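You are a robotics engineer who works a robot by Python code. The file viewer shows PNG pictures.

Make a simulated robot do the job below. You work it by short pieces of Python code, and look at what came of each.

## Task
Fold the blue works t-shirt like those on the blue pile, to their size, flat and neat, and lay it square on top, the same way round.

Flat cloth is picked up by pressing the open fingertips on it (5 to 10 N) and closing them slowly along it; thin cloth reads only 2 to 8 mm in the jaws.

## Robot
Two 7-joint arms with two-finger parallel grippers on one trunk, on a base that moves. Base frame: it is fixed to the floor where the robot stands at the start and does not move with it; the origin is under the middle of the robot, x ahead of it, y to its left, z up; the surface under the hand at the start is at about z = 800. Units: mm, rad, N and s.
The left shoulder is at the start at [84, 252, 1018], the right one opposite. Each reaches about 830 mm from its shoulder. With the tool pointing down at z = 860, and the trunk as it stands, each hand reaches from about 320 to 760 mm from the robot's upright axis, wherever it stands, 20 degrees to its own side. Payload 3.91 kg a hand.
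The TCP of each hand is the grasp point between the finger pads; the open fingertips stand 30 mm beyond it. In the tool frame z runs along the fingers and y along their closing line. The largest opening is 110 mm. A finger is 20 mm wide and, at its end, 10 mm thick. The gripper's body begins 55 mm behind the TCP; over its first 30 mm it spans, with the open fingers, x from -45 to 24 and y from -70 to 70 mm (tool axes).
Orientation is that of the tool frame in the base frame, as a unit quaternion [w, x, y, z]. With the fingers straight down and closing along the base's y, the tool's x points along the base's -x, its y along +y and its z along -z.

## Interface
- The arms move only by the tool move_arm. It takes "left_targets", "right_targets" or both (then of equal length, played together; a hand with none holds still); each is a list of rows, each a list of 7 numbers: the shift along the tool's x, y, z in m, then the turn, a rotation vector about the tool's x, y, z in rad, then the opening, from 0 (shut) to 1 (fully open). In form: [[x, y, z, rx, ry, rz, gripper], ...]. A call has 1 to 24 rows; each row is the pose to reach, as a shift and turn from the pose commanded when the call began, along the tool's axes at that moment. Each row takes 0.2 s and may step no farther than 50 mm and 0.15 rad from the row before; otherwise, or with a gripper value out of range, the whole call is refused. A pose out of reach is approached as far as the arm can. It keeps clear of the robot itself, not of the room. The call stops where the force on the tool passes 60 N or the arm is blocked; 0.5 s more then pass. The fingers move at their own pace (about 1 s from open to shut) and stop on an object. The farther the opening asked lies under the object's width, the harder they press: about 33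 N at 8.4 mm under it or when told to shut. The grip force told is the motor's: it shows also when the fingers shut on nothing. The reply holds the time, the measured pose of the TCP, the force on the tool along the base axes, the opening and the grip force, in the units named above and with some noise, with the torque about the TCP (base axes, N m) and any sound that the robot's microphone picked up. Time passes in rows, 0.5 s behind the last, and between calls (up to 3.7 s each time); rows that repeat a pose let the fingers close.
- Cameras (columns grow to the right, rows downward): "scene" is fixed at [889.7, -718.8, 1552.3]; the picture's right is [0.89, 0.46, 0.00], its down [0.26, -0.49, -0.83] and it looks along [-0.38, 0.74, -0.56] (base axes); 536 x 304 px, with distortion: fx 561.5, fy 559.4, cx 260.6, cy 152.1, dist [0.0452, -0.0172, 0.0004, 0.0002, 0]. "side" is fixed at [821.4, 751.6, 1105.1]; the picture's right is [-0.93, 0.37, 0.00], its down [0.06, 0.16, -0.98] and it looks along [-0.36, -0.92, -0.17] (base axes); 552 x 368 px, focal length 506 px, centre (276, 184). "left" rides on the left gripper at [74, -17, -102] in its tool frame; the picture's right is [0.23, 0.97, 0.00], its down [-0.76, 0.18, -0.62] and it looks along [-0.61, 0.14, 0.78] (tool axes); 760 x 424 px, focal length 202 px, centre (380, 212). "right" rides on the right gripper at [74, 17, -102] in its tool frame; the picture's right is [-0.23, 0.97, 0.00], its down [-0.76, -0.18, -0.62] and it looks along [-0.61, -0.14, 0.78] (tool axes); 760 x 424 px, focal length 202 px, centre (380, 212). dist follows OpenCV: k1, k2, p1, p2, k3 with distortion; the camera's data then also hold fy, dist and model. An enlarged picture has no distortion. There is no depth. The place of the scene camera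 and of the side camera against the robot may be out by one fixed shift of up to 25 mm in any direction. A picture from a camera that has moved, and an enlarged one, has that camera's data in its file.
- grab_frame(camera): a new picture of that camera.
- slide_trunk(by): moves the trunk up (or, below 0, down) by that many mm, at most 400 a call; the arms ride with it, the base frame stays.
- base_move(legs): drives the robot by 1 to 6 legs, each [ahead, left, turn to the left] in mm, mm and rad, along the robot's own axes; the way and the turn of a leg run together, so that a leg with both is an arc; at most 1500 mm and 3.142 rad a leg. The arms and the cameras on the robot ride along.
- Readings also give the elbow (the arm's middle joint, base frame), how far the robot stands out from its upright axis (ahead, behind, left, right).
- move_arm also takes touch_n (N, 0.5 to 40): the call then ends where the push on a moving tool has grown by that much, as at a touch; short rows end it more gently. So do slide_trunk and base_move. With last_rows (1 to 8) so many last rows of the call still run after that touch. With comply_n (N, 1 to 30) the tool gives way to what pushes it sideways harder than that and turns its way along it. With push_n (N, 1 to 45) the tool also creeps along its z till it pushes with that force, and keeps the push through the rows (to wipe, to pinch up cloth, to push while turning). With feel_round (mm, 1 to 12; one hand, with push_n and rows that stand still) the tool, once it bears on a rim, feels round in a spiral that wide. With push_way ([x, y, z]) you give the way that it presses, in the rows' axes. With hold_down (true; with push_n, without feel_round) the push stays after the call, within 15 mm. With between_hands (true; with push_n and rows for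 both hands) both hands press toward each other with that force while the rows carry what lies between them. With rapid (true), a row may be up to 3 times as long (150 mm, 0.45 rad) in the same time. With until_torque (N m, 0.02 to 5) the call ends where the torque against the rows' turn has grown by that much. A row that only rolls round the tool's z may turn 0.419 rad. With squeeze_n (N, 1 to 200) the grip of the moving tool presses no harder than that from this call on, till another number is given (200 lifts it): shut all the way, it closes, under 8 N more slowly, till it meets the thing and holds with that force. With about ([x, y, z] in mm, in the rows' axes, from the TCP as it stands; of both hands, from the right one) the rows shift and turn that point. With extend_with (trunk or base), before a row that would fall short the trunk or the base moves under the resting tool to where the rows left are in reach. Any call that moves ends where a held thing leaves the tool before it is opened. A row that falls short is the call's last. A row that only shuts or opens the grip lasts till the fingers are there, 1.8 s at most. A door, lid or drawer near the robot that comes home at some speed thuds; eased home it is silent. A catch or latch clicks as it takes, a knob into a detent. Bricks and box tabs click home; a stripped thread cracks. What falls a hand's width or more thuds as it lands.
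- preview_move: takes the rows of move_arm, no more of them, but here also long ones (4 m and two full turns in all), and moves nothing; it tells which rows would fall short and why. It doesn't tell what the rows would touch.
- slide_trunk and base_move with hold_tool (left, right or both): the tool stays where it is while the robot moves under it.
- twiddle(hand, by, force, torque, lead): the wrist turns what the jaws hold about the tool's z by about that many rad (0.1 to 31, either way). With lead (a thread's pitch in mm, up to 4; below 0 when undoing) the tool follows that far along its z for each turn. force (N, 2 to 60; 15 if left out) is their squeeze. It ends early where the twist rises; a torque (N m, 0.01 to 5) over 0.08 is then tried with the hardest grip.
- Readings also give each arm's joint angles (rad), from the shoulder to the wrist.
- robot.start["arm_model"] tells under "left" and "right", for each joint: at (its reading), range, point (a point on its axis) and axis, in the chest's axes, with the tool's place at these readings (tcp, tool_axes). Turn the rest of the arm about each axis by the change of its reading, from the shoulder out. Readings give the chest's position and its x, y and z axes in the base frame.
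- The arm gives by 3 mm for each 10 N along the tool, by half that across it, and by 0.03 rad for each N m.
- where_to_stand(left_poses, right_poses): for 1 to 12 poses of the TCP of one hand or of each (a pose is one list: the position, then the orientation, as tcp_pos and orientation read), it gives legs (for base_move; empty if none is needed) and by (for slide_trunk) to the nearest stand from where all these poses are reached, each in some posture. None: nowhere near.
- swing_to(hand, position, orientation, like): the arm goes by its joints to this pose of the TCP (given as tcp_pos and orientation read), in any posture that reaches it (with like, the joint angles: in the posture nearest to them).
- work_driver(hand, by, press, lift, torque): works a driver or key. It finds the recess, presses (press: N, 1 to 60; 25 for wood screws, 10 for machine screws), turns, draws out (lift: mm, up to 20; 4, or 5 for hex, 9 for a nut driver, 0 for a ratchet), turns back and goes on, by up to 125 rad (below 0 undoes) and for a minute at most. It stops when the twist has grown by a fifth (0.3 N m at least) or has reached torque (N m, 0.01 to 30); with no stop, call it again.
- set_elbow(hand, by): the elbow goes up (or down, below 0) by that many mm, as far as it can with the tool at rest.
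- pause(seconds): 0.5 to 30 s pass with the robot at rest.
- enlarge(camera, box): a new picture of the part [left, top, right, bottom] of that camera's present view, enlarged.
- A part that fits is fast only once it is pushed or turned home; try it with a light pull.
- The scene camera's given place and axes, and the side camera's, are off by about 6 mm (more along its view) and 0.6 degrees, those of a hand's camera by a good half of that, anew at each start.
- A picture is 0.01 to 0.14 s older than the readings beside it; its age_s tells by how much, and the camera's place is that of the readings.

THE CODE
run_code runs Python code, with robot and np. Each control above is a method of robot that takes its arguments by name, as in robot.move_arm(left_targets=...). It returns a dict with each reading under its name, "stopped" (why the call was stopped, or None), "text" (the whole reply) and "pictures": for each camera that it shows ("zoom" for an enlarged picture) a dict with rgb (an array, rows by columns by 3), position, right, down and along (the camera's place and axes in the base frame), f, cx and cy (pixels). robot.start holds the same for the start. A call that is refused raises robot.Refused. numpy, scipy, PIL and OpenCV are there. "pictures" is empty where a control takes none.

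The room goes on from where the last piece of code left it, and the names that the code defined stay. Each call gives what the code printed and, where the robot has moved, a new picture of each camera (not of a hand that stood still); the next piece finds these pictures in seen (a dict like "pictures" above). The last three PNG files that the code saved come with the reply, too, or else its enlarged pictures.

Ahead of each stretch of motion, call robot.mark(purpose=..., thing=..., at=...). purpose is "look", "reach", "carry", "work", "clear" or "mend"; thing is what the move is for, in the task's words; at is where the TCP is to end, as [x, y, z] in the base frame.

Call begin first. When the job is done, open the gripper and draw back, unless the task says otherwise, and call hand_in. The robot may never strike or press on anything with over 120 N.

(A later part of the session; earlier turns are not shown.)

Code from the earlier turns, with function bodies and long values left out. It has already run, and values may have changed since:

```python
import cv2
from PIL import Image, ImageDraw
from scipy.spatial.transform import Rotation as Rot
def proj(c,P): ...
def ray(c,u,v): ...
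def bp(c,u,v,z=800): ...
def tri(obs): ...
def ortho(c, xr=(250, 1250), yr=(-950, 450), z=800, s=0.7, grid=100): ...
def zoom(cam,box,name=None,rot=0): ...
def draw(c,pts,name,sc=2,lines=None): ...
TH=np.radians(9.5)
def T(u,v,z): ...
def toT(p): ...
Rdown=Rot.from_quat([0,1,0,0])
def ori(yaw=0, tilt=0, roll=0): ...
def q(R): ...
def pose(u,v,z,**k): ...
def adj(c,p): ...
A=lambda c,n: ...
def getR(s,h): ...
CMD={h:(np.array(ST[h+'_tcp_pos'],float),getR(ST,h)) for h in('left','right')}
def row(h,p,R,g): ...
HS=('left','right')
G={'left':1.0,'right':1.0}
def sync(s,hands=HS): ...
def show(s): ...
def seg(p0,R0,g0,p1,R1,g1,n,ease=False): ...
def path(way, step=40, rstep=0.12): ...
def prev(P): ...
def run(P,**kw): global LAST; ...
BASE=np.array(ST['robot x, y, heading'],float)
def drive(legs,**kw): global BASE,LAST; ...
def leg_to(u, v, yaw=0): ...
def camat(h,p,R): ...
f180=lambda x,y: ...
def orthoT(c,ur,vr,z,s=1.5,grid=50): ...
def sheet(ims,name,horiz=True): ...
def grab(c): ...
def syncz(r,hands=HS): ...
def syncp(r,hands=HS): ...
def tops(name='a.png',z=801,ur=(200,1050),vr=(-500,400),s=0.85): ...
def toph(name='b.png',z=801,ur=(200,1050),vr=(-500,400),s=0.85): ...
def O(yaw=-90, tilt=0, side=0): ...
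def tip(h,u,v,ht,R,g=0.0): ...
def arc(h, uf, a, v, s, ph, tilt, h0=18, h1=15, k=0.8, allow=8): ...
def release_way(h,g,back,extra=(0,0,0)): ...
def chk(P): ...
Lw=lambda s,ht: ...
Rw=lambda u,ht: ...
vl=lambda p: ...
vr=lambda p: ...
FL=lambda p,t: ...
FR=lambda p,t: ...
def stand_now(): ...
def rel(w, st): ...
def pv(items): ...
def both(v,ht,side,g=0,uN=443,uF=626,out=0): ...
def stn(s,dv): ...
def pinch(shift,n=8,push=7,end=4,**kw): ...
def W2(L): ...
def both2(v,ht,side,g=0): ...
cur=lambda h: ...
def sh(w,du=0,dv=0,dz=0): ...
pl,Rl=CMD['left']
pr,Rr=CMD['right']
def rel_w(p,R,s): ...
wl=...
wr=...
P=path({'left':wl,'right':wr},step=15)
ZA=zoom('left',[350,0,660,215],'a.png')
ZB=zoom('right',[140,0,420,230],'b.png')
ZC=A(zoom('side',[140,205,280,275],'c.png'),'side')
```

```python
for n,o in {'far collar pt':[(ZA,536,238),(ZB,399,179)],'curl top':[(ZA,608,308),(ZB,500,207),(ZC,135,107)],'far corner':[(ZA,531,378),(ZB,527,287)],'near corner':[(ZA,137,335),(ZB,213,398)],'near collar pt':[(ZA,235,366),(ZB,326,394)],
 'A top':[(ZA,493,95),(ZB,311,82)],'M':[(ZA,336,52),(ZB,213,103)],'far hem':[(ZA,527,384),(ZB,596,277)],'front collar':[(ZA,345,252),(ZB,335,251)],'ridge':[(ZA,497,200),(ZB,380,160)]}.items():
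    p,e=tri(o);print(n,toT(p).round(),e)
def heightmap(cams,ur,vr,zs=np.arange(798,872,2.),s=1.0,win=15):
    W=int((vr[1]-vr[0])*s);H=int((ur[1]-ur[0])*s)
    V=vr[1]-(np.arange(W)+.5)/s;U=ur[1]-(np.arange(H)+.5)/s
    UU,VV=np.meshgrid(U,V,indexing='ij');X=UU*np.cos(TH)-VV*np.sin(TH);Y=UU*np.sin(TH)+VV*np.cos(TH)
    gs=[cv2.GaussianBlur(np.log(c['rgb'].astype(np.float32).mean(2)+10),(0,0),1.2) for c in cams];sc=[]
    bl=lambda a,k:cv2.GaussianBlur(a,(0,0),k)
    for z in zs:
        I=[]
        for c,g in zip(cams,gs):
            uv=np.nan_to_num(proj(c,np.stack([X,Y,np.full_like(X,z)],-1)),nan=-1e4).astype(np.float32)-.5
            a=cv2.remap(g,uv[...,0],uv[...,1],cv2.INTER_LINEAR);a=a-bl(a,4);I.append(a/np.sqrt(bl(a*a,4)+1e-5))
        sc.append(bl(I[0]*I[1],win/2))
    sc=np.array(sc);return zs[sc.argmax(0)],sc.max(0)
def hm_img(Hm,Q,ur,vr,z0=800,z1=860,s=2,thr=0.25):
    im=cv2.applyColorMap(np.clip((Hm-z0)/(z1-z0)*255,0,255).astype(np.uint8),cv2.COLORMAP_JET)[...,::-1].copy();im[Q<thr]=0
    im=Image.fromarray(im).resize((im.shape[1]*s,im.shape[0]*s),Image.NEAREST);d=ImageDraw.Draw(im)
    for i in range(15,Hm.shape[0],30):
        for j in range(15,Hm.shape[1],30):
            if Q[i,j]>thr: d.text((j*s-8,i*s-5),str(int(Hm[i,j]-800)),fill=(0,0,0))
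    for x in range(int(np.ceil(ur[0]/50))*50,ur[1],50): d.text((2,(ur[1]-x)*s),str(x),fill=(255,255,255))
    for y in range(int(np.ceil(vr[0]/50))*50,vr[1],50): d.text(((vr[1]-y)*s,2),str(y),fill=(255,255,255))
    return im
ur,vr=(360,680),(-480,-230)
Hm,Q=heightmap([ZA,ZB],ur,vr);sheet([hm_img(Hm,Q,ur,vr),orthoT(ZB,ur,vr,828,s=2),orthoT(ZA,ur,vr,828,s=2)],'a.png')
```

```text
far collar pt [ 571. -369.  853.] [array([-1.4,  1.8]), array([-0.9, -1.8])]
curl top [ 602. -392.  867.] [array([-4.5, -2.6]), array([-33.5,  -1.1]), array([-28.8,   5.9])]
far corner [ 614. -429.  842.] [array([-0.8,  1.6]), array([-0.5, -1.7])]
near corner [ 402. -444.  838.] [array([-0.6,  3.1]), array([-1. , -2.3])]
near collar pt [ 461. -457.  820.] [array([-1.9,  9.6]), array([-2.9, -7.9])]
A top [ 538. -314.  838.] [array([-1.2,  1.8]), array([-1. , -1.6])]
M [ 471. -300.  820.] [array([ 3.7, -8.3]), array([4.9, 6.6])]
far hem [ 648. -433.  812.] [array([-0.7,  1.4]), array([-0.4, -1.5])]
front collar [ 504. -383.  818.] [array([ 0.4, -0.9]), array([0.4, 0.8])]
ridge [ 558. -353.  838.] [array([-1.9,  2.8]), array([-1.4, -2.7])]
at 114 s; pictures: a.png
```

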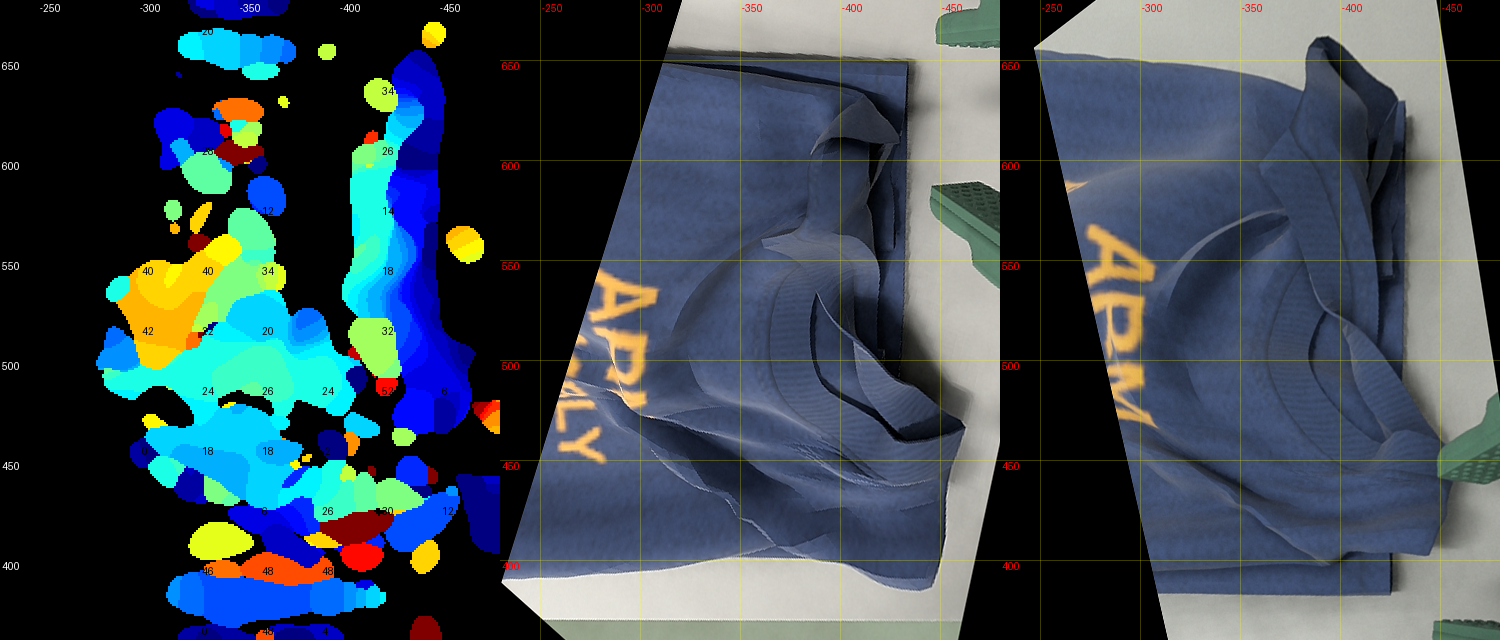

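```python
robot.mark(purpose='work',thing='blue works t-shirt: stroke the far shoulder flat',at=list(T(598,-470,890)))
RV=O(yaw=-92);gs=30/110
P=path({'right':[tip('right',592,-370,92,O(yaw=-92,side=6),gs),tip('right',588,-338,70,RV,gs),tip('right',588,-338,42,RV,gs),tip('right',591,-385,34,RV,gs),tip('right',594,-420,27,RV,gs),tip('right',598,-462,24,RV,gs),tip('right',604,-480,70,O(yaw=-92,side=15),gs)]},step=16)
if chk(P):
    r=run(P)
    ZA=zoom('left',[350,0,660,215],'a.png');ZB=zoom('right',[140,0,480,230],'b.png');ZC=A(zoom('side',[130,195,340,305],'c.png'),'side')
```

```text
25 every row is in reach
left uvz [ 396.6 -459.1  913. ] err [ 0.5  0.2 -0.3] 0.004 F [0.7, 0.2, -0.2] w 47.7 g 0.1 elb [ 185. -310. 1132.]
right uvz [ 604.7 -487.9  900.9] err [ 0.7 -0.  -0.6] 0.004 F [-0.1, 0.1, -0.1] w 29.8 g 0.2 elb [ 625. -844. 1066.]
stopped None t 119.9 base [180.5, -737.9, 0.934] chest [224.2, -677.9, 1028.8]
at 120 s; pictures: scene, right, side, a.png, b.png, c.png
```

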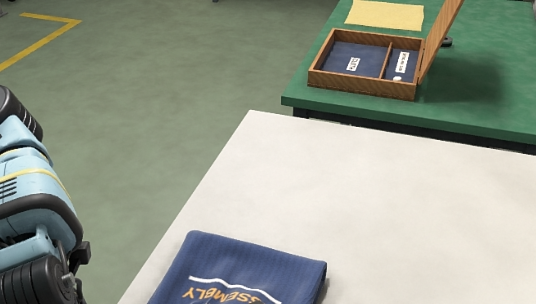

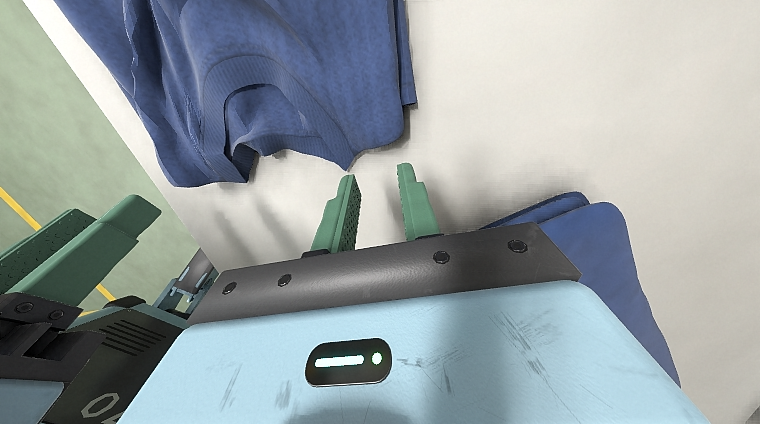

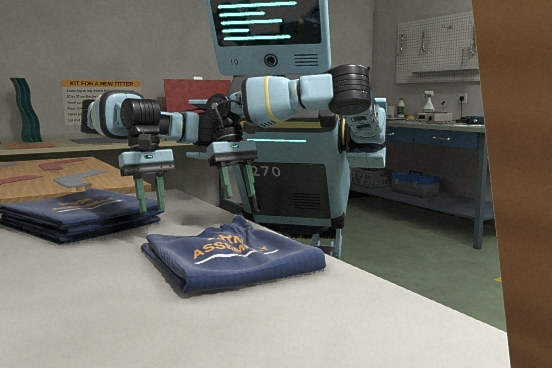

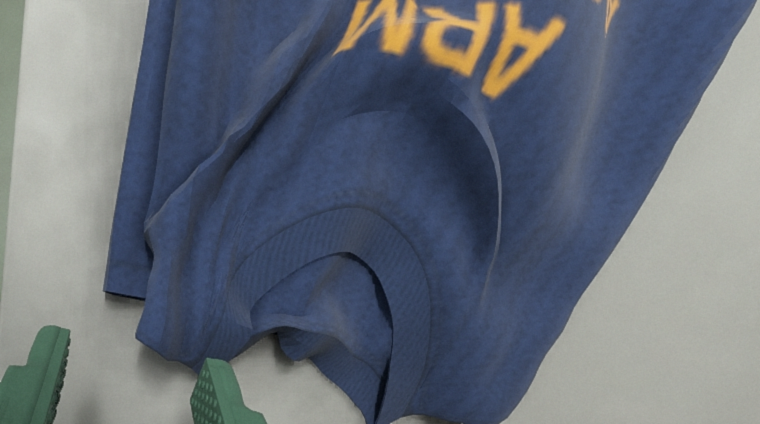

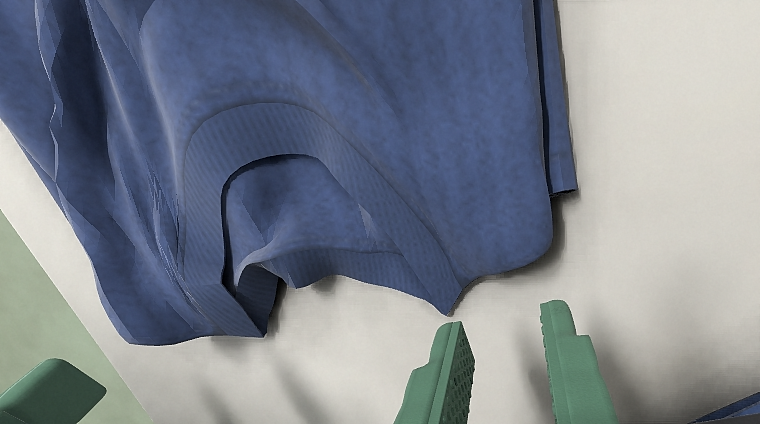

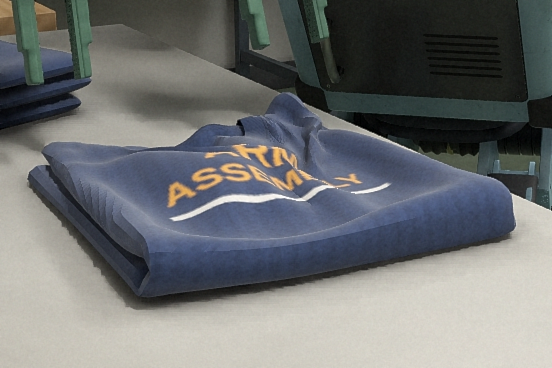

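```python
ZA=zoom('left',[350,0,660,260])
ur,vr=(350,680),(-500,-230)
sheet([orthoT(ZB,ur,vr,822,s=2.2),orthoT(ZA,ur,vr,822,s=2.2)],'a.png');Image.fromarray(ZA['rgb']).save('b.png')
orthoT(A(zoom('scene',[140,210,340,304]),'scene'),(350,700),(-300,-50),825,s=2).save('c.png')
```

```text
at 120 s; pictures: a.png, b.png, c.png
```

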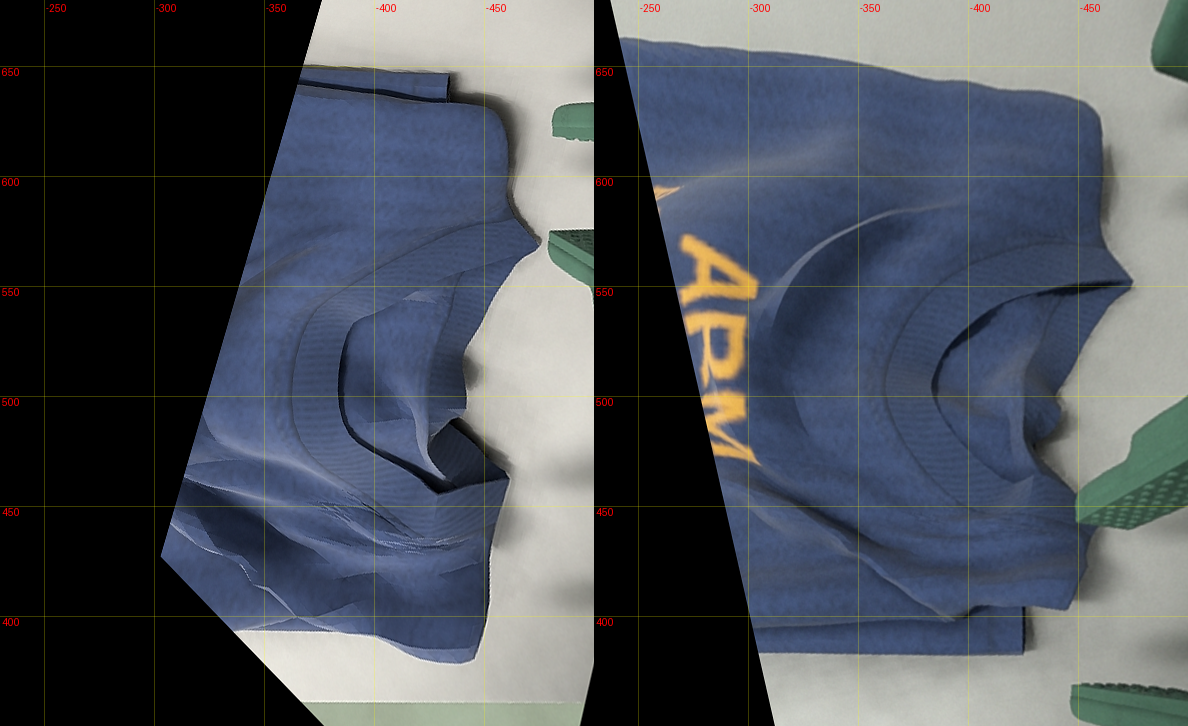

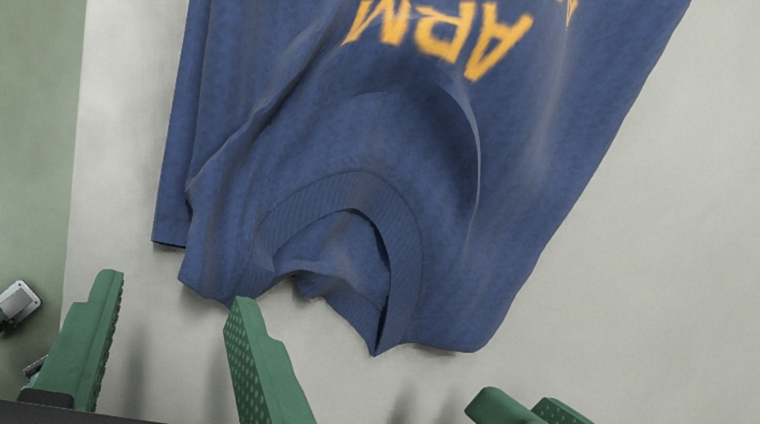

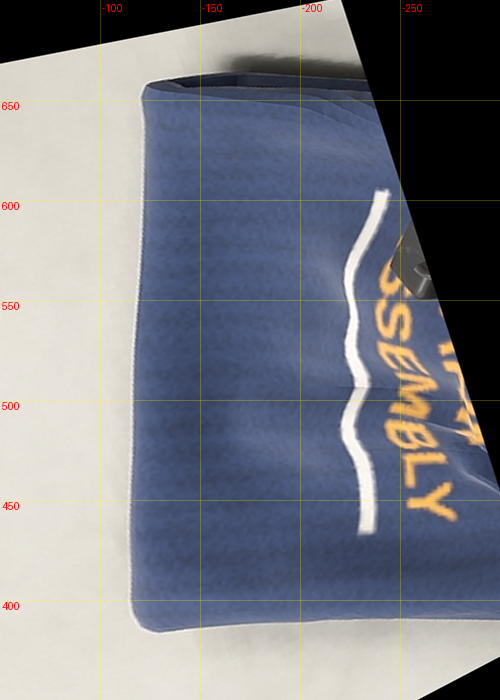

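```python
robot.mark(purpose='work',thing='blue works t-shirt: spread the shoulders flat',at=list(T(404,-445,835)))
RS=O(yaw=-92,side=28);gs=16/110;PW=[float(x) for x in RS.inv().apply([0,0,-1])]
P=path({'left':[tip('left',426,-432,55,RS,gs),tip('left',426,-431,12,RS,gs)],'right':[tip('right',604,-444,50,RS,gs),tip('right',603,-441,12,RS,gs)]},step=18)
if chk(P):
    r=run(P)
    r=run({h:[P[h][-1]]*4 for h in HS},push_n=3,push_way=PW);syncz(r)
    ZA=zoom('left',[280,20,660,280],'a.png');ZB=zoom('right',[100,20,480,280],'b.png');ZC=A(zoom('side',[130,195,340,305],'c.png'),'side')
```

```text
6 every row is in reach
left uvz [ 426.7 -445.   838.8] err [ 0.7  0.2 -0.2] 0.007 F [0.9, -0.2, 0.1] w 16.3 g 0.2 elb [ 214. -329. 1094.]
right uvz [ 603.2 -454.6  841.2] err [0.2 0.5 0.2] 0.007 F [-0.1, -0.4, 0.2] w 15.7 g 0.0 elb [ 630. -850. 1026.]
stopped None t 121.5 base [180.5, -737.9, 0.934] chest [224.3, -677.4, 1025.5]
left uvz [ 426.3 -445.3  835.4] err [ 0.3 -0.1 -3.6] 0.007 F [1.1, -0.2, 0.4] w 16.3 g 0.2 elb [ 215. -329. 1092.]
right uvz [ 603.1 -455.   836.7] err [ 0.1  0.1 -4.3] 0.007 F [0.0, -0.1, 1.6] w 15.7 g 0.0 elb [ 630. -851. 1024.]
stopped None t 122.9 base [180.5, -737.9, 0.934] chest [224.2, -677.5, 1025.5]
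at 123 s; pictures: scene, right, left, side, a.png, b.png, c.png
```

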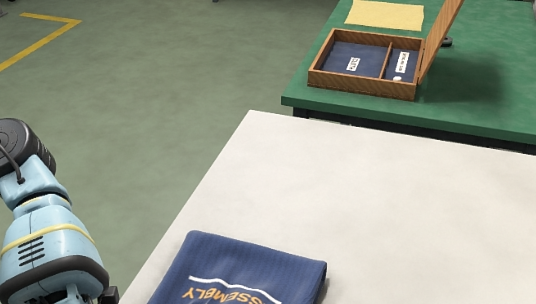

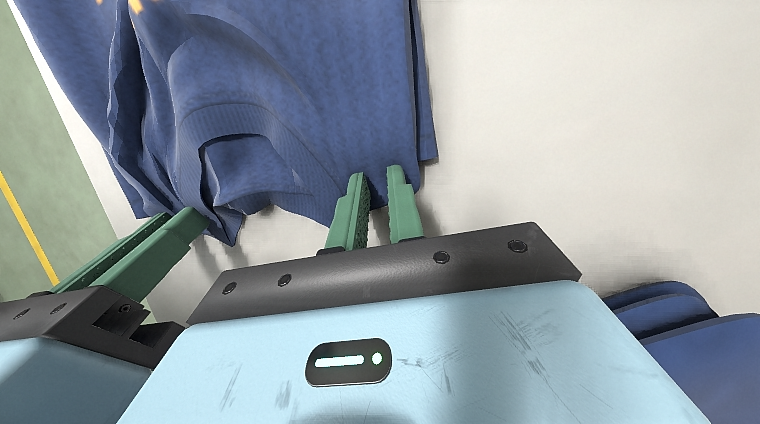

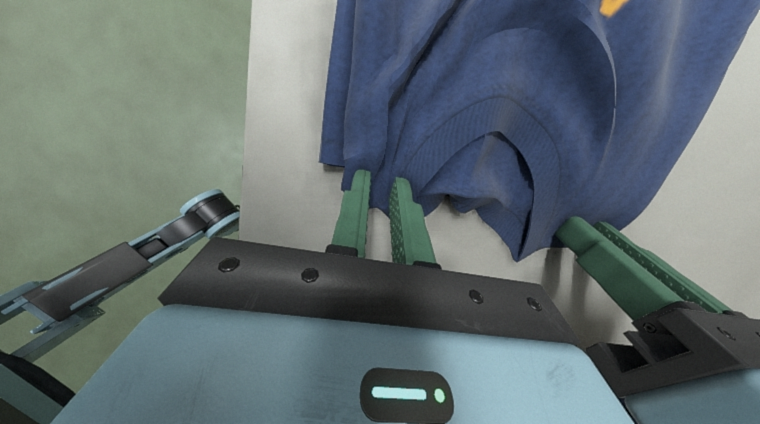

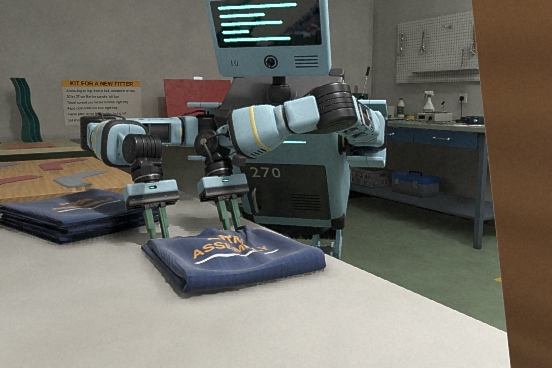

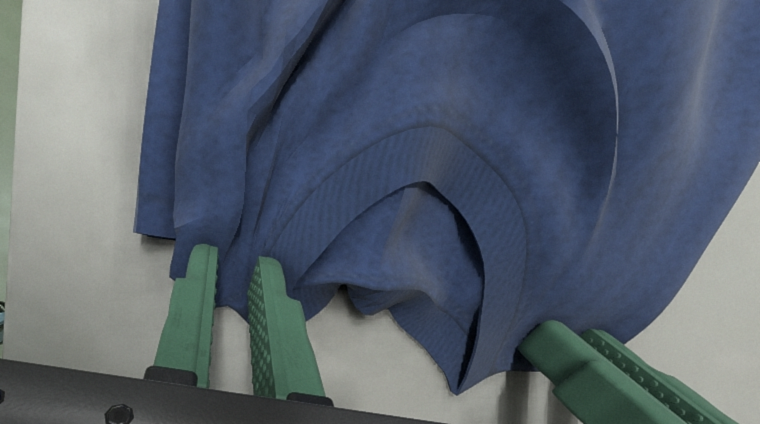

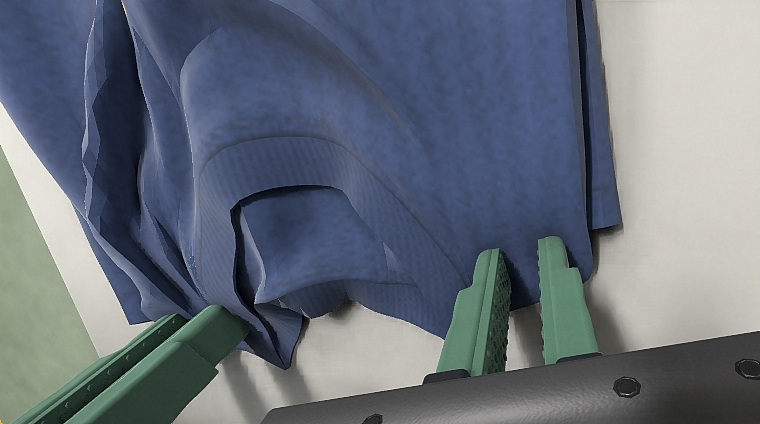

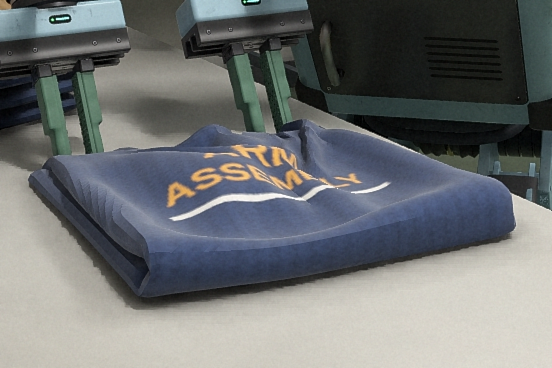

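```python
cur=lambda h:(CMD[h][0],CMD[h][1],G[h])
wl,wr=sh(cur('left'),dz=-2),sh(cur('right'),dz=-1)
P={'left':[wl]*3+seg(*wl,*sh(wl,-29,0),7),'right':[wr]*3+seg(*wr,*sh(wr,20,0),7)}
r=run(P,push_n=4,push_way=PW);syncz(r)
ZA=zoom('left',[280,0,700,280],'a.png');ZB=zoom('right',[60,0,480,280],'b.png');ZC=A(zoom('side',[130,195,340,305],'c.png'),'side')
```

```text
left uvz [ 398.2 -446.1  832.6] err [ 1.4 -0.8 -0.7] 0.009 F [2.7, 0.1, 4.1] w 16.4 g 0.1 elb [ 204. -315. 1094.]
right uvz [ 622.4 -455.5  835.6] err [-0.6 -0.5  0.4] 0.009 F [-1.7, -0.4, 3.9] w 15.5 g 0.0 elb [ 630. -853. 1021.]
stopped None t 125.2 base [180.6, -737.9, 0.934] chest [223.9, -677.8, 1025.6]
at 126 s; pictures: scene, right, left, side, a.png, b.png, c.png
```

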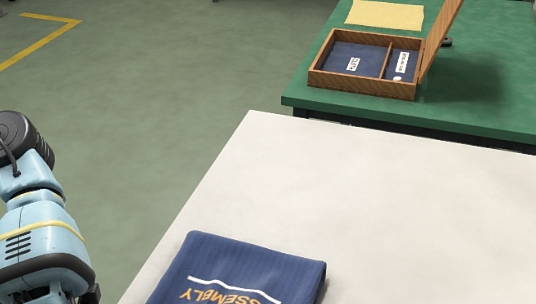

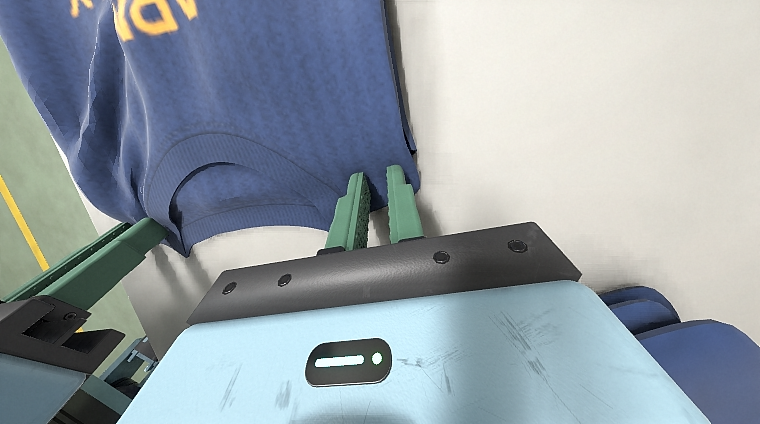

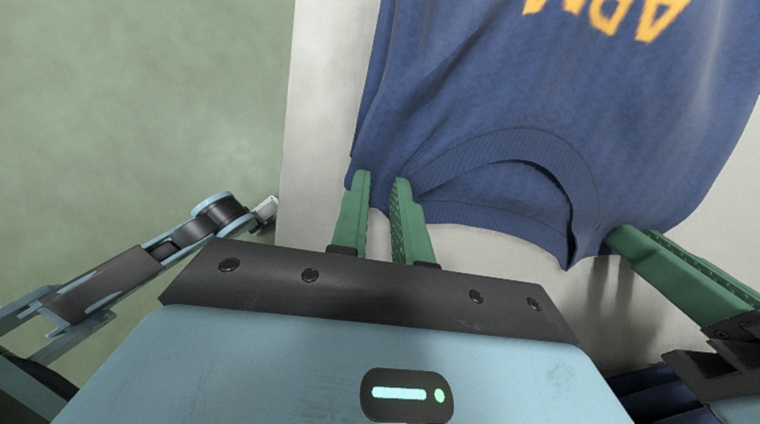

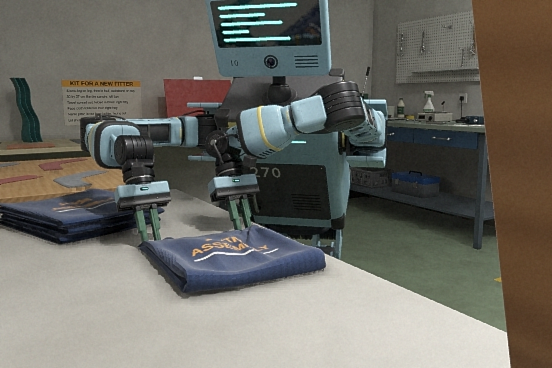

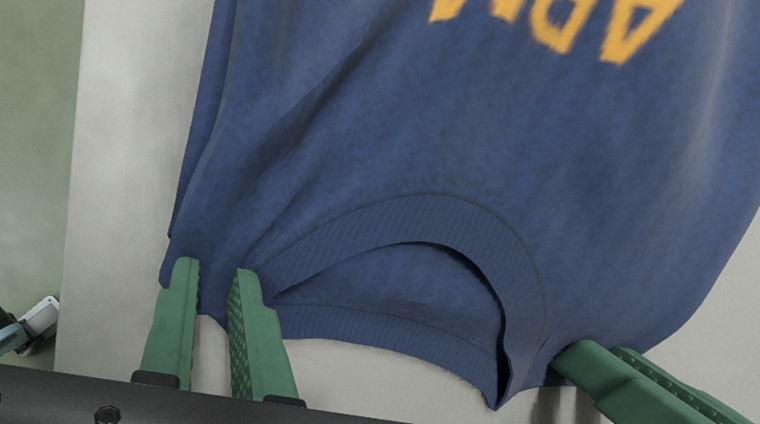

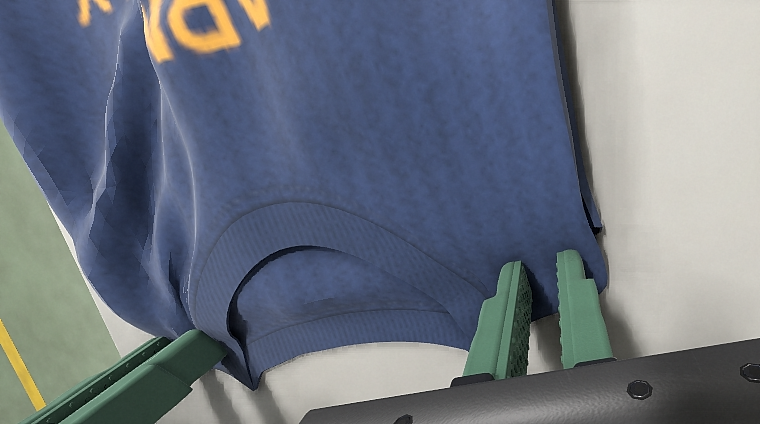

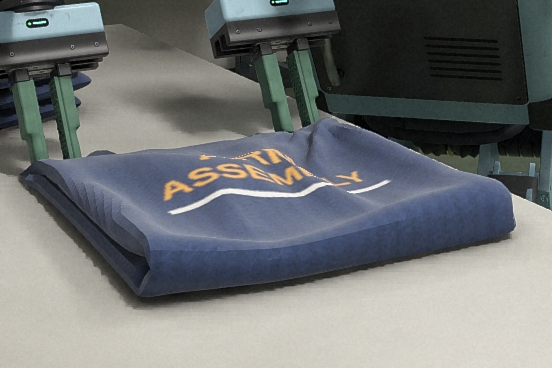

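```python
PA=np.radians(21.0);PF=np.array([660,-598.]);pa=np.array([np.sin(PA),-np.cos(PA)]);pn=np.array([np.cos(PA),np.sin(PA)])
def O2(ang,side,yaw=-90): return Rot.from_euler('z',TH+np.radians(ang))*Rot.from_euler('x',np.radians(side))*Rot.from_euler('z',np.radians(yaw))*Rdown
SP=181
def pair(c,ang,ht,side,g=0.0,sp=None):
    sp=sp or SP;n=np.array([np.cos(np.radians(ang)),np.sin(np.radians(ang))]);R=O2(ang,side)
    return tip('left',*(np.array(c)+n*sp/2),ht,R,g),tip('right',*(np.array(c)-n*sp/2),ht,R,g)
def onp(s,h,side,g=0.0,lat=0,sp=None): return pair(PF+pa*s+pn*lat,np.degrees(PA),52+h,side,g,sp)
for s0 in [(20,-150,-30),(40,-100,-40),(0,-200,-20)]:
    it=[(s0,*pair((515,-412),-2,90,0,0.4,210)),(s0,*pair((515,-412),-2,8,0,0.4,210)),(s0,*pair((515,-412),-2,8,0)),(s0,*pair((530,-400),-2,150,-15)),(s0,*pair((560,-400),5,280,-30)),(s0,*pair((600,-400),15,385,-40))]
    print(s0);pv(it)
for s0 in [(60,-400,-30),(100,-350,-30),(100,-300,-40),(130,-450,-25)]:
    it=[(s0,*onp(-20,330,-40)),(s0,*onp(37,268,-35)),(s0,*onp(118,200,-30)),(s0,*onp(172,150,-25))]
    print(s0);pv(it)
for s0 in [(150,-720,-30),(150,-680,-35),(150,-780,-20)]:
    it=[(s0,*onp(118,200,-25)),(s0,*onp(172,150,-18)),(s0,*onp(266,52,-5)),(s0,*onp(297,10,0)),(s0,*onp(297,10,0,0.4,sp=215)),(s0,*onp(297,90,0,0.4,sp=215))]
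    print(s0);pv(it)
```

```text
(20, -150, -30)
right hand would fall short: row 1, 6 (row 1: the arm would meet the other arm; short by 120.0 mm and 0.716 rad; the last pose is in reach with the trunk moved by 100.0 mm; with extend_with the robot looks for a place from which the rows are in reach)
(40, -100, -40)
right hand would fall short: row 1, 6 (row 1: the arm would meet the other arm; short by 113.0 mm and 0.716 rad; no clear posture reaches the last pose from here; it does with the base 0.0 mm ahead and 100.0 to the left; it does with the tool turned by [0.192, 0.07, 0.175] rad about the base axes; with extend_with the robot looks for a place from which the rows are in reach)
(0, -200, -20)
left hand would fall short: row 1 (row 1: the arm would meet the other arm; short by 109.0 mm and 0.611 rad; another posture of the arm reaches the last pose; with extend_with the robot looks for a place from which the rows are in reach)
right hand would fall short: row 1, 6 (row 1: the arm would meet the other arm; short by 111.0 mm and 0.611 rad; the last pose is in reach with the trunk moved by 50.0 mm; with extend_with the robot looks for a place from which the rows are in reach)
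(60, -400, -30)
left hand would fall short: row 4 (row 4: the arm is stretched; short by 59.0 mm and 0.087 rad; no clear posture reaches the last pose from here; it does with the base 100.0 mm ahead and 0.0 to the left; it does with the tool turned by [0.419, -0.279, 0.157] rad about the base axes; with extend_with the robot looks for a place from which the rows are in reach)
right hand would fall short: row 1, 2, 3 (row 1: the arm would meet the robot's body; short by 67.0 mm and 0.279 rad; another posture of the arm reaches the last pose; with extend_with the robot looks for a place from which the rows are in reach)
(100, -350, -30)
left hand would fall short: row 4 (row 4: the arm is stretched; short by 62.0 mm and 0.087 rad; no clear posture reaches the last pose from here; it does with the base 100.0 mm ahead and 0.0 to the left; with extend_with the robot looks for a place from which the rows are in reach)
right hand would fall short: row 1 (row 1: joint 1, 6 at its end (1 is at the shoulder); short by 12.0 mm and 0.052 rad; another posture of the arm reaches the last pose; with extend_with the robot looks for a place from which the rows are in reach)
(100, -300, -40)
left hand would fall short: row 4 (row 4: the arm is stretched; short by 45.0 mm and 0.07 rad; no clear posture reaches the last pose from here; it does with the base 100.0 mm ahead and 0.0 to the left; it does with the tool turned by [0.454, -0.192, 0.157] rad about the base axes; with extend_with the robot looks for a place from which the rows are in reach)
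right hand would fall short: row 1, 2, 4 (row 1: the arm would meet the robot's body; short by 33.0 mm and 0.157 rad; no clear posture reaches the last pose from here; it does with the base 100.0 mm ahead and 0.0 to the left; it does with the tool turned by [0.227, -0.105, 0.087] rad about the base axes; with extend_with the robot looks for a place from which the rows are in reach)
(130, -450, -25)
right hand would fall short: row 1, 2 (row 1: joint 1, 6 at its end (1 is at the shoulder); short by 67.0 mm and 0.262 rad; another posture of the arm reaches the last pose; with extend_with the robot looks for a place from which the rows are in reach)
(150, -720, -30)
right hand would fall short: row 1, 2, 3, 4 (row 1: the arm would meet the robot's body; short by 135.0 mm and 0.489 rad; another posture of the arm reaches the last pose; with extend_with the robot looks for a place from which the rows are in reach)
(150, -680, -35)
right hand would fall short: row 1, 2, 3, 4, 6 (row 1: the arm would meet the robot's body; short by 133.0 mm and 0.506 rad; no clear posture reaches the last pose from here; it does with the base 0.0 mm ahead and 100.0 to the left; it does with the tool turned by [0.105, 0.244, 0.0] rad about the base axes; with extend_with the robot looks for a place from which the rows are in reach)
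(150, -780, -20)
right hand would fall short: row 1, 2, 3 (row 1: the arm would meet the robot's body; short by 127.0 mm and 0.454 rad; the last pose is in reach with the trunk moved by -50.0 mm; with extend_with the robot looks for a place from which the rows are in reach)
at 126 s; pictures: scene, side
```

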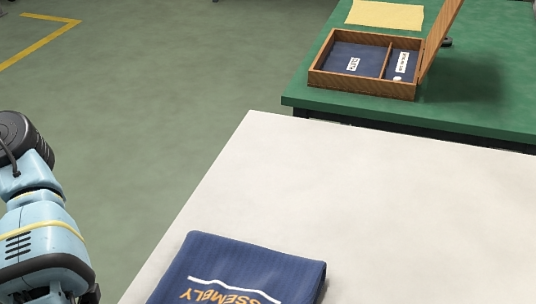

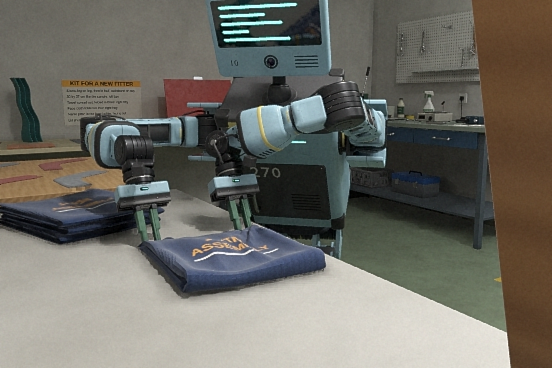

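```python
robot.mark(purpose='clear',thing='blue works t-shirt',at=list(T(398,-446,985)))
r=robot.slide_trunk(by=150);LAST=r;sync(r);print(r['text'])
toph(ur=(330,730),vr=(-520,-60),z=822,s=1.5)
zoom('side',[130,195,340,305],'c.png');
```

```text
clock: 127.9
left_tcp_pos: [466.2, -373.3, 980.4]
left_orientation: [-0.189, 0.637, 0.731, 0.153]
left_ft_force: [0.8, -0.1, 0.0]
left_moment: [0.03, 0.09, 0.08]
left_width: 16.3
left_grip_force: 0.0
left_joint angles: [1.969, 0.024, -1.592, 1.677, 1.222, -1.929, -0.771]
left_elbow: [230.8, -282.0, 1154.1]
right_tcp_pos: [689.9, -345.8, 983.3]
right_orientation: [-0.186, 0.639, 0.731, 0.154]
right_ft_force: [0.1, -0.3, 0.1]
right_moment: [0.02, 0.01, -0.02]
right_width: 15.7
right_grip_force: 0.1
right_joint angles: [1.731, 0.702, -1.222, 1.585, -1.785, 1.26, 0.061]
right_elbow: [734.0, -736.9, 1102.0]
trunk travel left (down, up): [-424.0, 90.0]
robot x, y, heading: [180.6, -737.9, 0.934]
stands out: [660.0, 280.0, 310.0, 520.0]
chest position: [207.0, -701.5, 1171.1]
chest axes: [[0.5419, 0.7337, -0.4099], [-0.8043, 0.5942, 0.0001], [0.2436, 0.3296, 0.9121]]
at 128 s; pictures: scene, right, left, side, b.png, c.png
```

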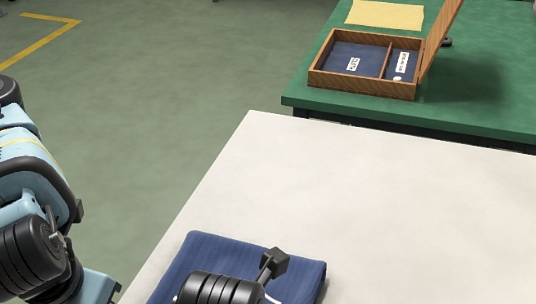

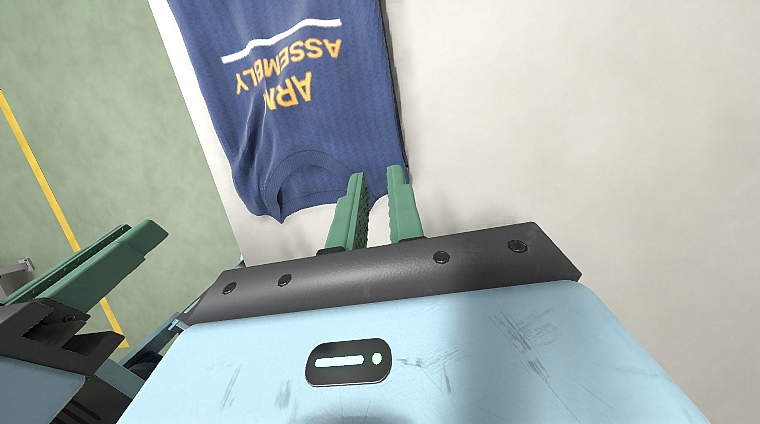

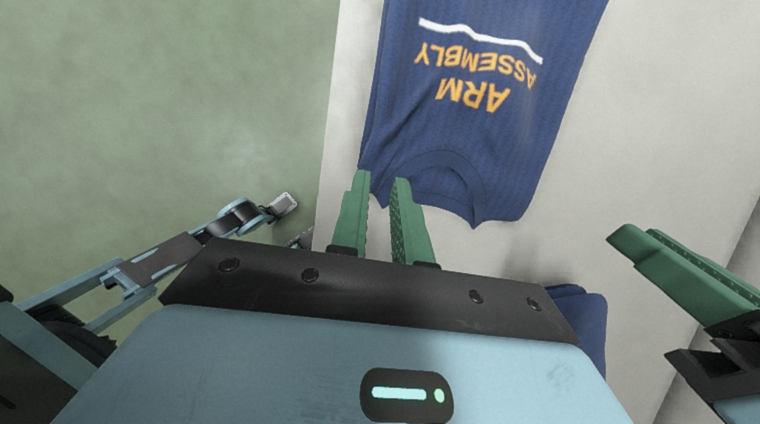

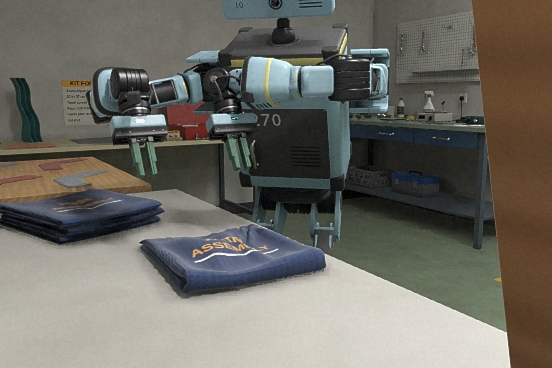

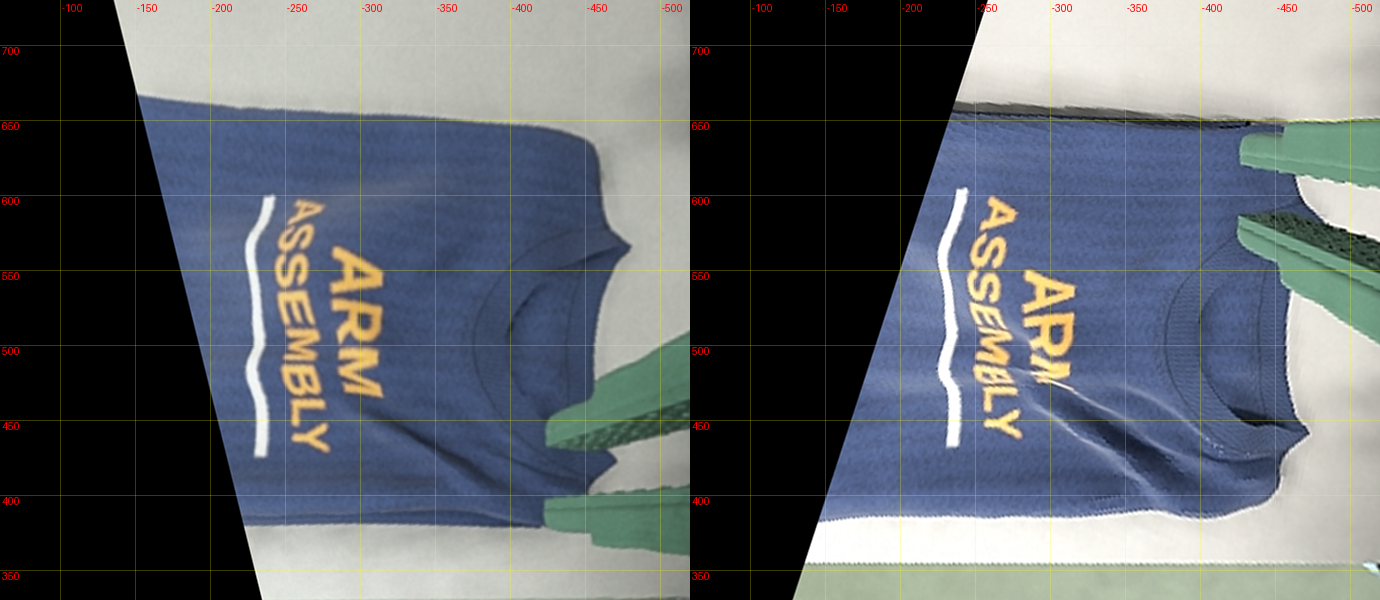

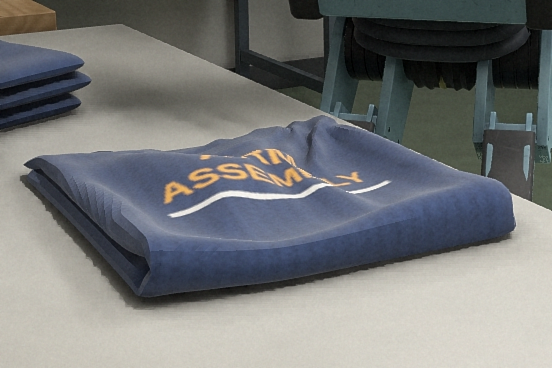

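```python
def neutral(st):
    a=np.radians(st[2]);f=np.array([np.cos(a),np.sin(a)]);l=np.array([-np.sin(a),np.cos(a)]);c=np.array(st[:2])
    return (st,tip('left',*(c+f*540+l*110),200,O2(st[2],0,-100),0.3),tip('right',*(c+f*520-l*170),200,O2(st[2],0,-100),0.3))
for s0 in [(20,-170,-30),(60,-250,-30),(60,-200,-20)]:
    it=[neutral(s0),(s0,*pair((515,-412),-2,90,0,0.4,210)),(s0,*pair((515,-412),-2,8,0,0.4,210)),(s0,*pair((515,-412),-2,8,0)),(s0,*pair((530,-410),-2,150,-12)),(s0,*pair((560,-430),5,280,-22)),(s0,*pair((600,-460),15,385,-30)),(s0,*onp(-20,333,-35))]
    print('pick',s0);pv(it)
for s0 in [(100,-400,-30),(140,-450,-30),(140,-500,-20),(170,-550,-25)]:
    it=[neutral(s0),(s0,*onp(-20,330,-30)),(s0,*onp(37,268,-30)),(s0,*onp(118,200,-28)),(s0,*onp(172,150,-25)),(s0,*onp(222,100,-20))]
    print('start',s0);pv(it)
for s0 in [(170,-720,-30),(170,-760,-22),(150,-780,-20)]:
    it=[neutral(s0),(s0,*onp(118,200,-20)),(s0,*onp(172,150,-15)),(s0,*onp(266,52,-5)),(s0,*onp(297,10,0)),(s0,*onp(297,10,0,0.4,sp=215)),(s0,*onp(297,90,0,0.4,sp=215))]
    print('end',s0);pv(it)
```

```text
pick (20, -170, -30)
left hand would fall short: row 8 (row 8: the arm is stretched; short by 74.0 mm and 0.087 rad; no clear posture reaches the last pose from here; it does with the base 200.0 mm ahead and 0.0 to the left; with extend_with the robot looks for a place from which the rows are in reach)
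pick (60, -250, -30)
every row is in reach
pick (60, -200, -20)
left hand would fall short: row 8 (row 8: the arm is stretched; short by 68.0 mm and 0.087 rad; no clear posture reaches the last pose from here; it does with the base 200.0 mm ahead and 0.0 to the left; with extend_with the robot looks for a place from which the rows are in reach)
start (100, -400, -30)
left hand would fall short: row 5, 6 (row 5: the arm is stretched; short by 13.0 mm and 0.0 rad; no clear posture reaches the last pose from here; it does with the base 200.0 mm ahead and 0.0 to the left; with extend_with the robot looks for a place from which the rows are in reach)
start (140, -450, -30)
left hand would fall short: row 6 (row 6: the arm is stretched; short by 6.0 mm and 0.0 rad; the last pose is in reach with the trunk moved by -50.0 mm; with extend_with the robot looks for a place from which the rows are in reach)
start (140, -500, -20)
left hand would fall short: row 6 (row 6: the arm is stretched; short by 23.0 mm and 0.035 rad; no clear posture reaches the last pose from here; it does with the base 100.0 mm ahead and 0.0 to the left; it does with the tool turned by [0.367, -0.349, 0.122] rad about the base axes; with extend_with the robot looks for a place from which the rows are in reach)
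start (170, -550, -25)
right hand would fall short: row 2, 3 (row 2: the arm would meet the robot's body; short by 49.0 mm and 0.14 rad; the last pose is in reach with the trunk moved by -100.0 mm; with extend_with the robot looks for a place from which the rows are in reach)
end (170, -720, -30)
right hand would fall short: row 2, 3, 4 (row 2: the arm would meet the robot's body; short by 90.0 mm and 0.244 rad; the last pose is in reach with the trunk moved by -150.0 mm; with extend_with the robot looks for a place from which the rows are in reach)
end (170, -760, -22)
right hand would fall short: row 2, 3 (row 2: the arm would meet the robot's body; short by 81.0 mm and 0.209 rad; the last pose is in reach with the trunk moved by -150.0 mm; with extend_with the robot looks for a place from which the rows are in reach)
end (150, -780, -20)
right hand would fall short: row 2, 3 (row 2: the arm would meet the robot's body; short by 86.0 mm and 0.209 rad; the last pose is in reach with the trunk moved by -150.0 mm; with extend_with the robot looks for a place from which the rows are in reach)
at 128 s; pictures: scene, side
```

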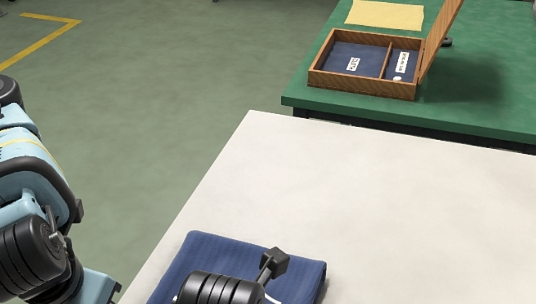

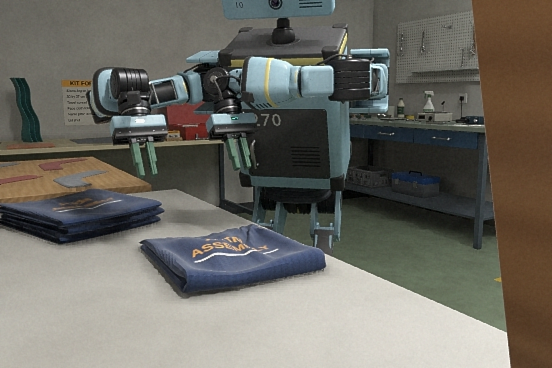

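```python
for s0 in [(165,-650,-30),(165,-680,-30),(150,-680,-25)]:
    it=[neutral(s0),(s0,*onp(205,117,-12)),(s0,*onp(266,52,-3)),(s0,*onp(297,10,0)),(s0,*onp(297,10,0,0.4,sp=215)),(s0,*onp(310,10,0,0.4,sp=240)),(s0,*onp(297,90,0,0.4,sp=215))]
    print('end',s0);pv(it)
for s0 in [(145,-470,-30)]:
    it=[neutral(s0),(s0,*onp(-20,333,-30)),(s0,*onp(37,268,-28)),(s0,*onp(118,200,-22)),(s0,*onp(172,150,-16)),(s0,*onp(205,117,-12))]
    print('start',s0);pv(it)
def ride(st):
    Rz=Rot.from_euler('z',TH+np.radians(st[2])-BASE[2]);return [toT(Rz.apply(CMD[h][0]-[*BASE[:2],0])+T(st[0],st[1],0)).round() for h in HS]
s=np.array(stand_now());e=np.array([60,-250,-30.])
for t in(0.25,.5,.75,1): print(ride(s+(e-s)*t))
print(leg_to(60,-250,-30))
```

```text
end (165, -650, -30)
left hand would fall short: row 5, 6, 7 (row 5: the arm is stretched; short by 7.0 mm and 0.0 rad; another posture of the arm reaches the last pose; with extend_with the robot looks for a place from which the rows are in reach)
end (165, -680, -30)
left hand would fall short: row 6 (row 6: the arm is stretched; short by 5.0 mm and 0.0 rad; another posture of the arm reaches the last pose; with extend_with the robot looks for a place from which the rows are in reach)
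end (150, -680, -25)
left hand would fall short: row 4, 5, 6, 7 (row 4: the arm is stretched; short by 16.0 mm and 0.017 rad; no clear posture reaches the last pose from here; it does with the base 100.0 mm ahead and 0.0 to the left; it does with the tool turned by [0.419, -0.314, 0.0] rad about the base axes; with extend_with the robot looks for a place from which the rows are in reach)
start (145, -470, -30)
right hand would fall short: row 2 (row 2: the arm would meet the robot's body; short by 18.0 mm and 0.07 rad; another posture of the arm reaches the last pose; with extend_with the robot looks for a place from which the rows are in reach)
[array([ 481., -443.,  980.]), array([ 691., -524.,  983.])]
[array([ 519., -460.,  980.]), array([ 693., -603.,  983.])]
[array([ 510., -482.,  980.]), array([ 630., -673.,  983.])]
[array([ 454., -493.,  980.]), array([ 507., -712.,  983.])]
[70.32012900869512, 540.0262373952286, -1.2917924966588377]
at 128 s; pictures: scene, side
```

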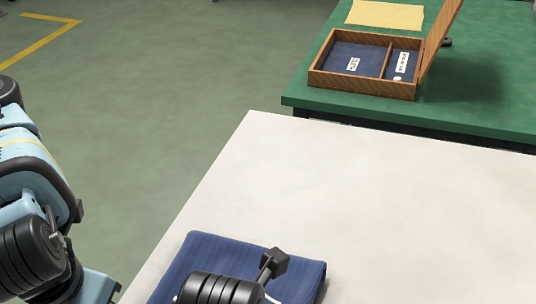

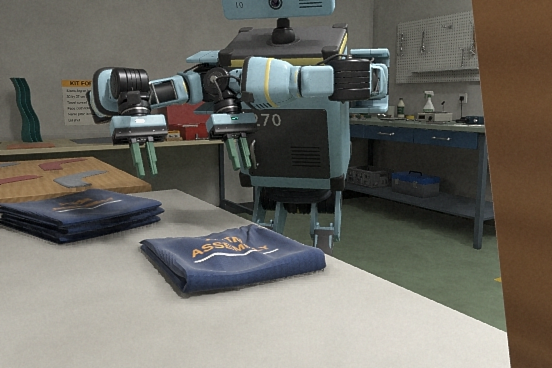

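```python
robot.mark(purpose='reach',thing='blue works t-shirt: open end of the folded shirt',at=list(T(515,-412,900)))
r=drive([leg_to(60,-245,-30)]);sync(r);print(stand_now())
S5={h:grab(h) for h in HS}
sheet([orthoT(S5[h],(450,1000),(-1050,-500),850,s=1.3) for h in HS],'a.png')
```

```text
left uvz [ 452.  -480.3  981.1] err [-7.1  1.4  0.7] 0.004 F [0.2, -1.0, -0.3] w 16.3 g 0.1 elb [ 515. -235. 1155.]
right uvz [ 505.7 -699.3  984.1] err [-7.   1.4  0.8] 0.003 F [-0.3, 0.3, 0.2] w 15.7 g 0.0 elb [ 121. -789. 1103.]
stopped None t 133.4 base [102.3, -228.4, -0.353] chest [137.8, -241.8, 1171.0]
(np.float64(63.20014385868), np.float64(-242.152001470651), np.float64(-29.72541016811806))
at 133 s; pictures: scene, right, left, side, a.png
```

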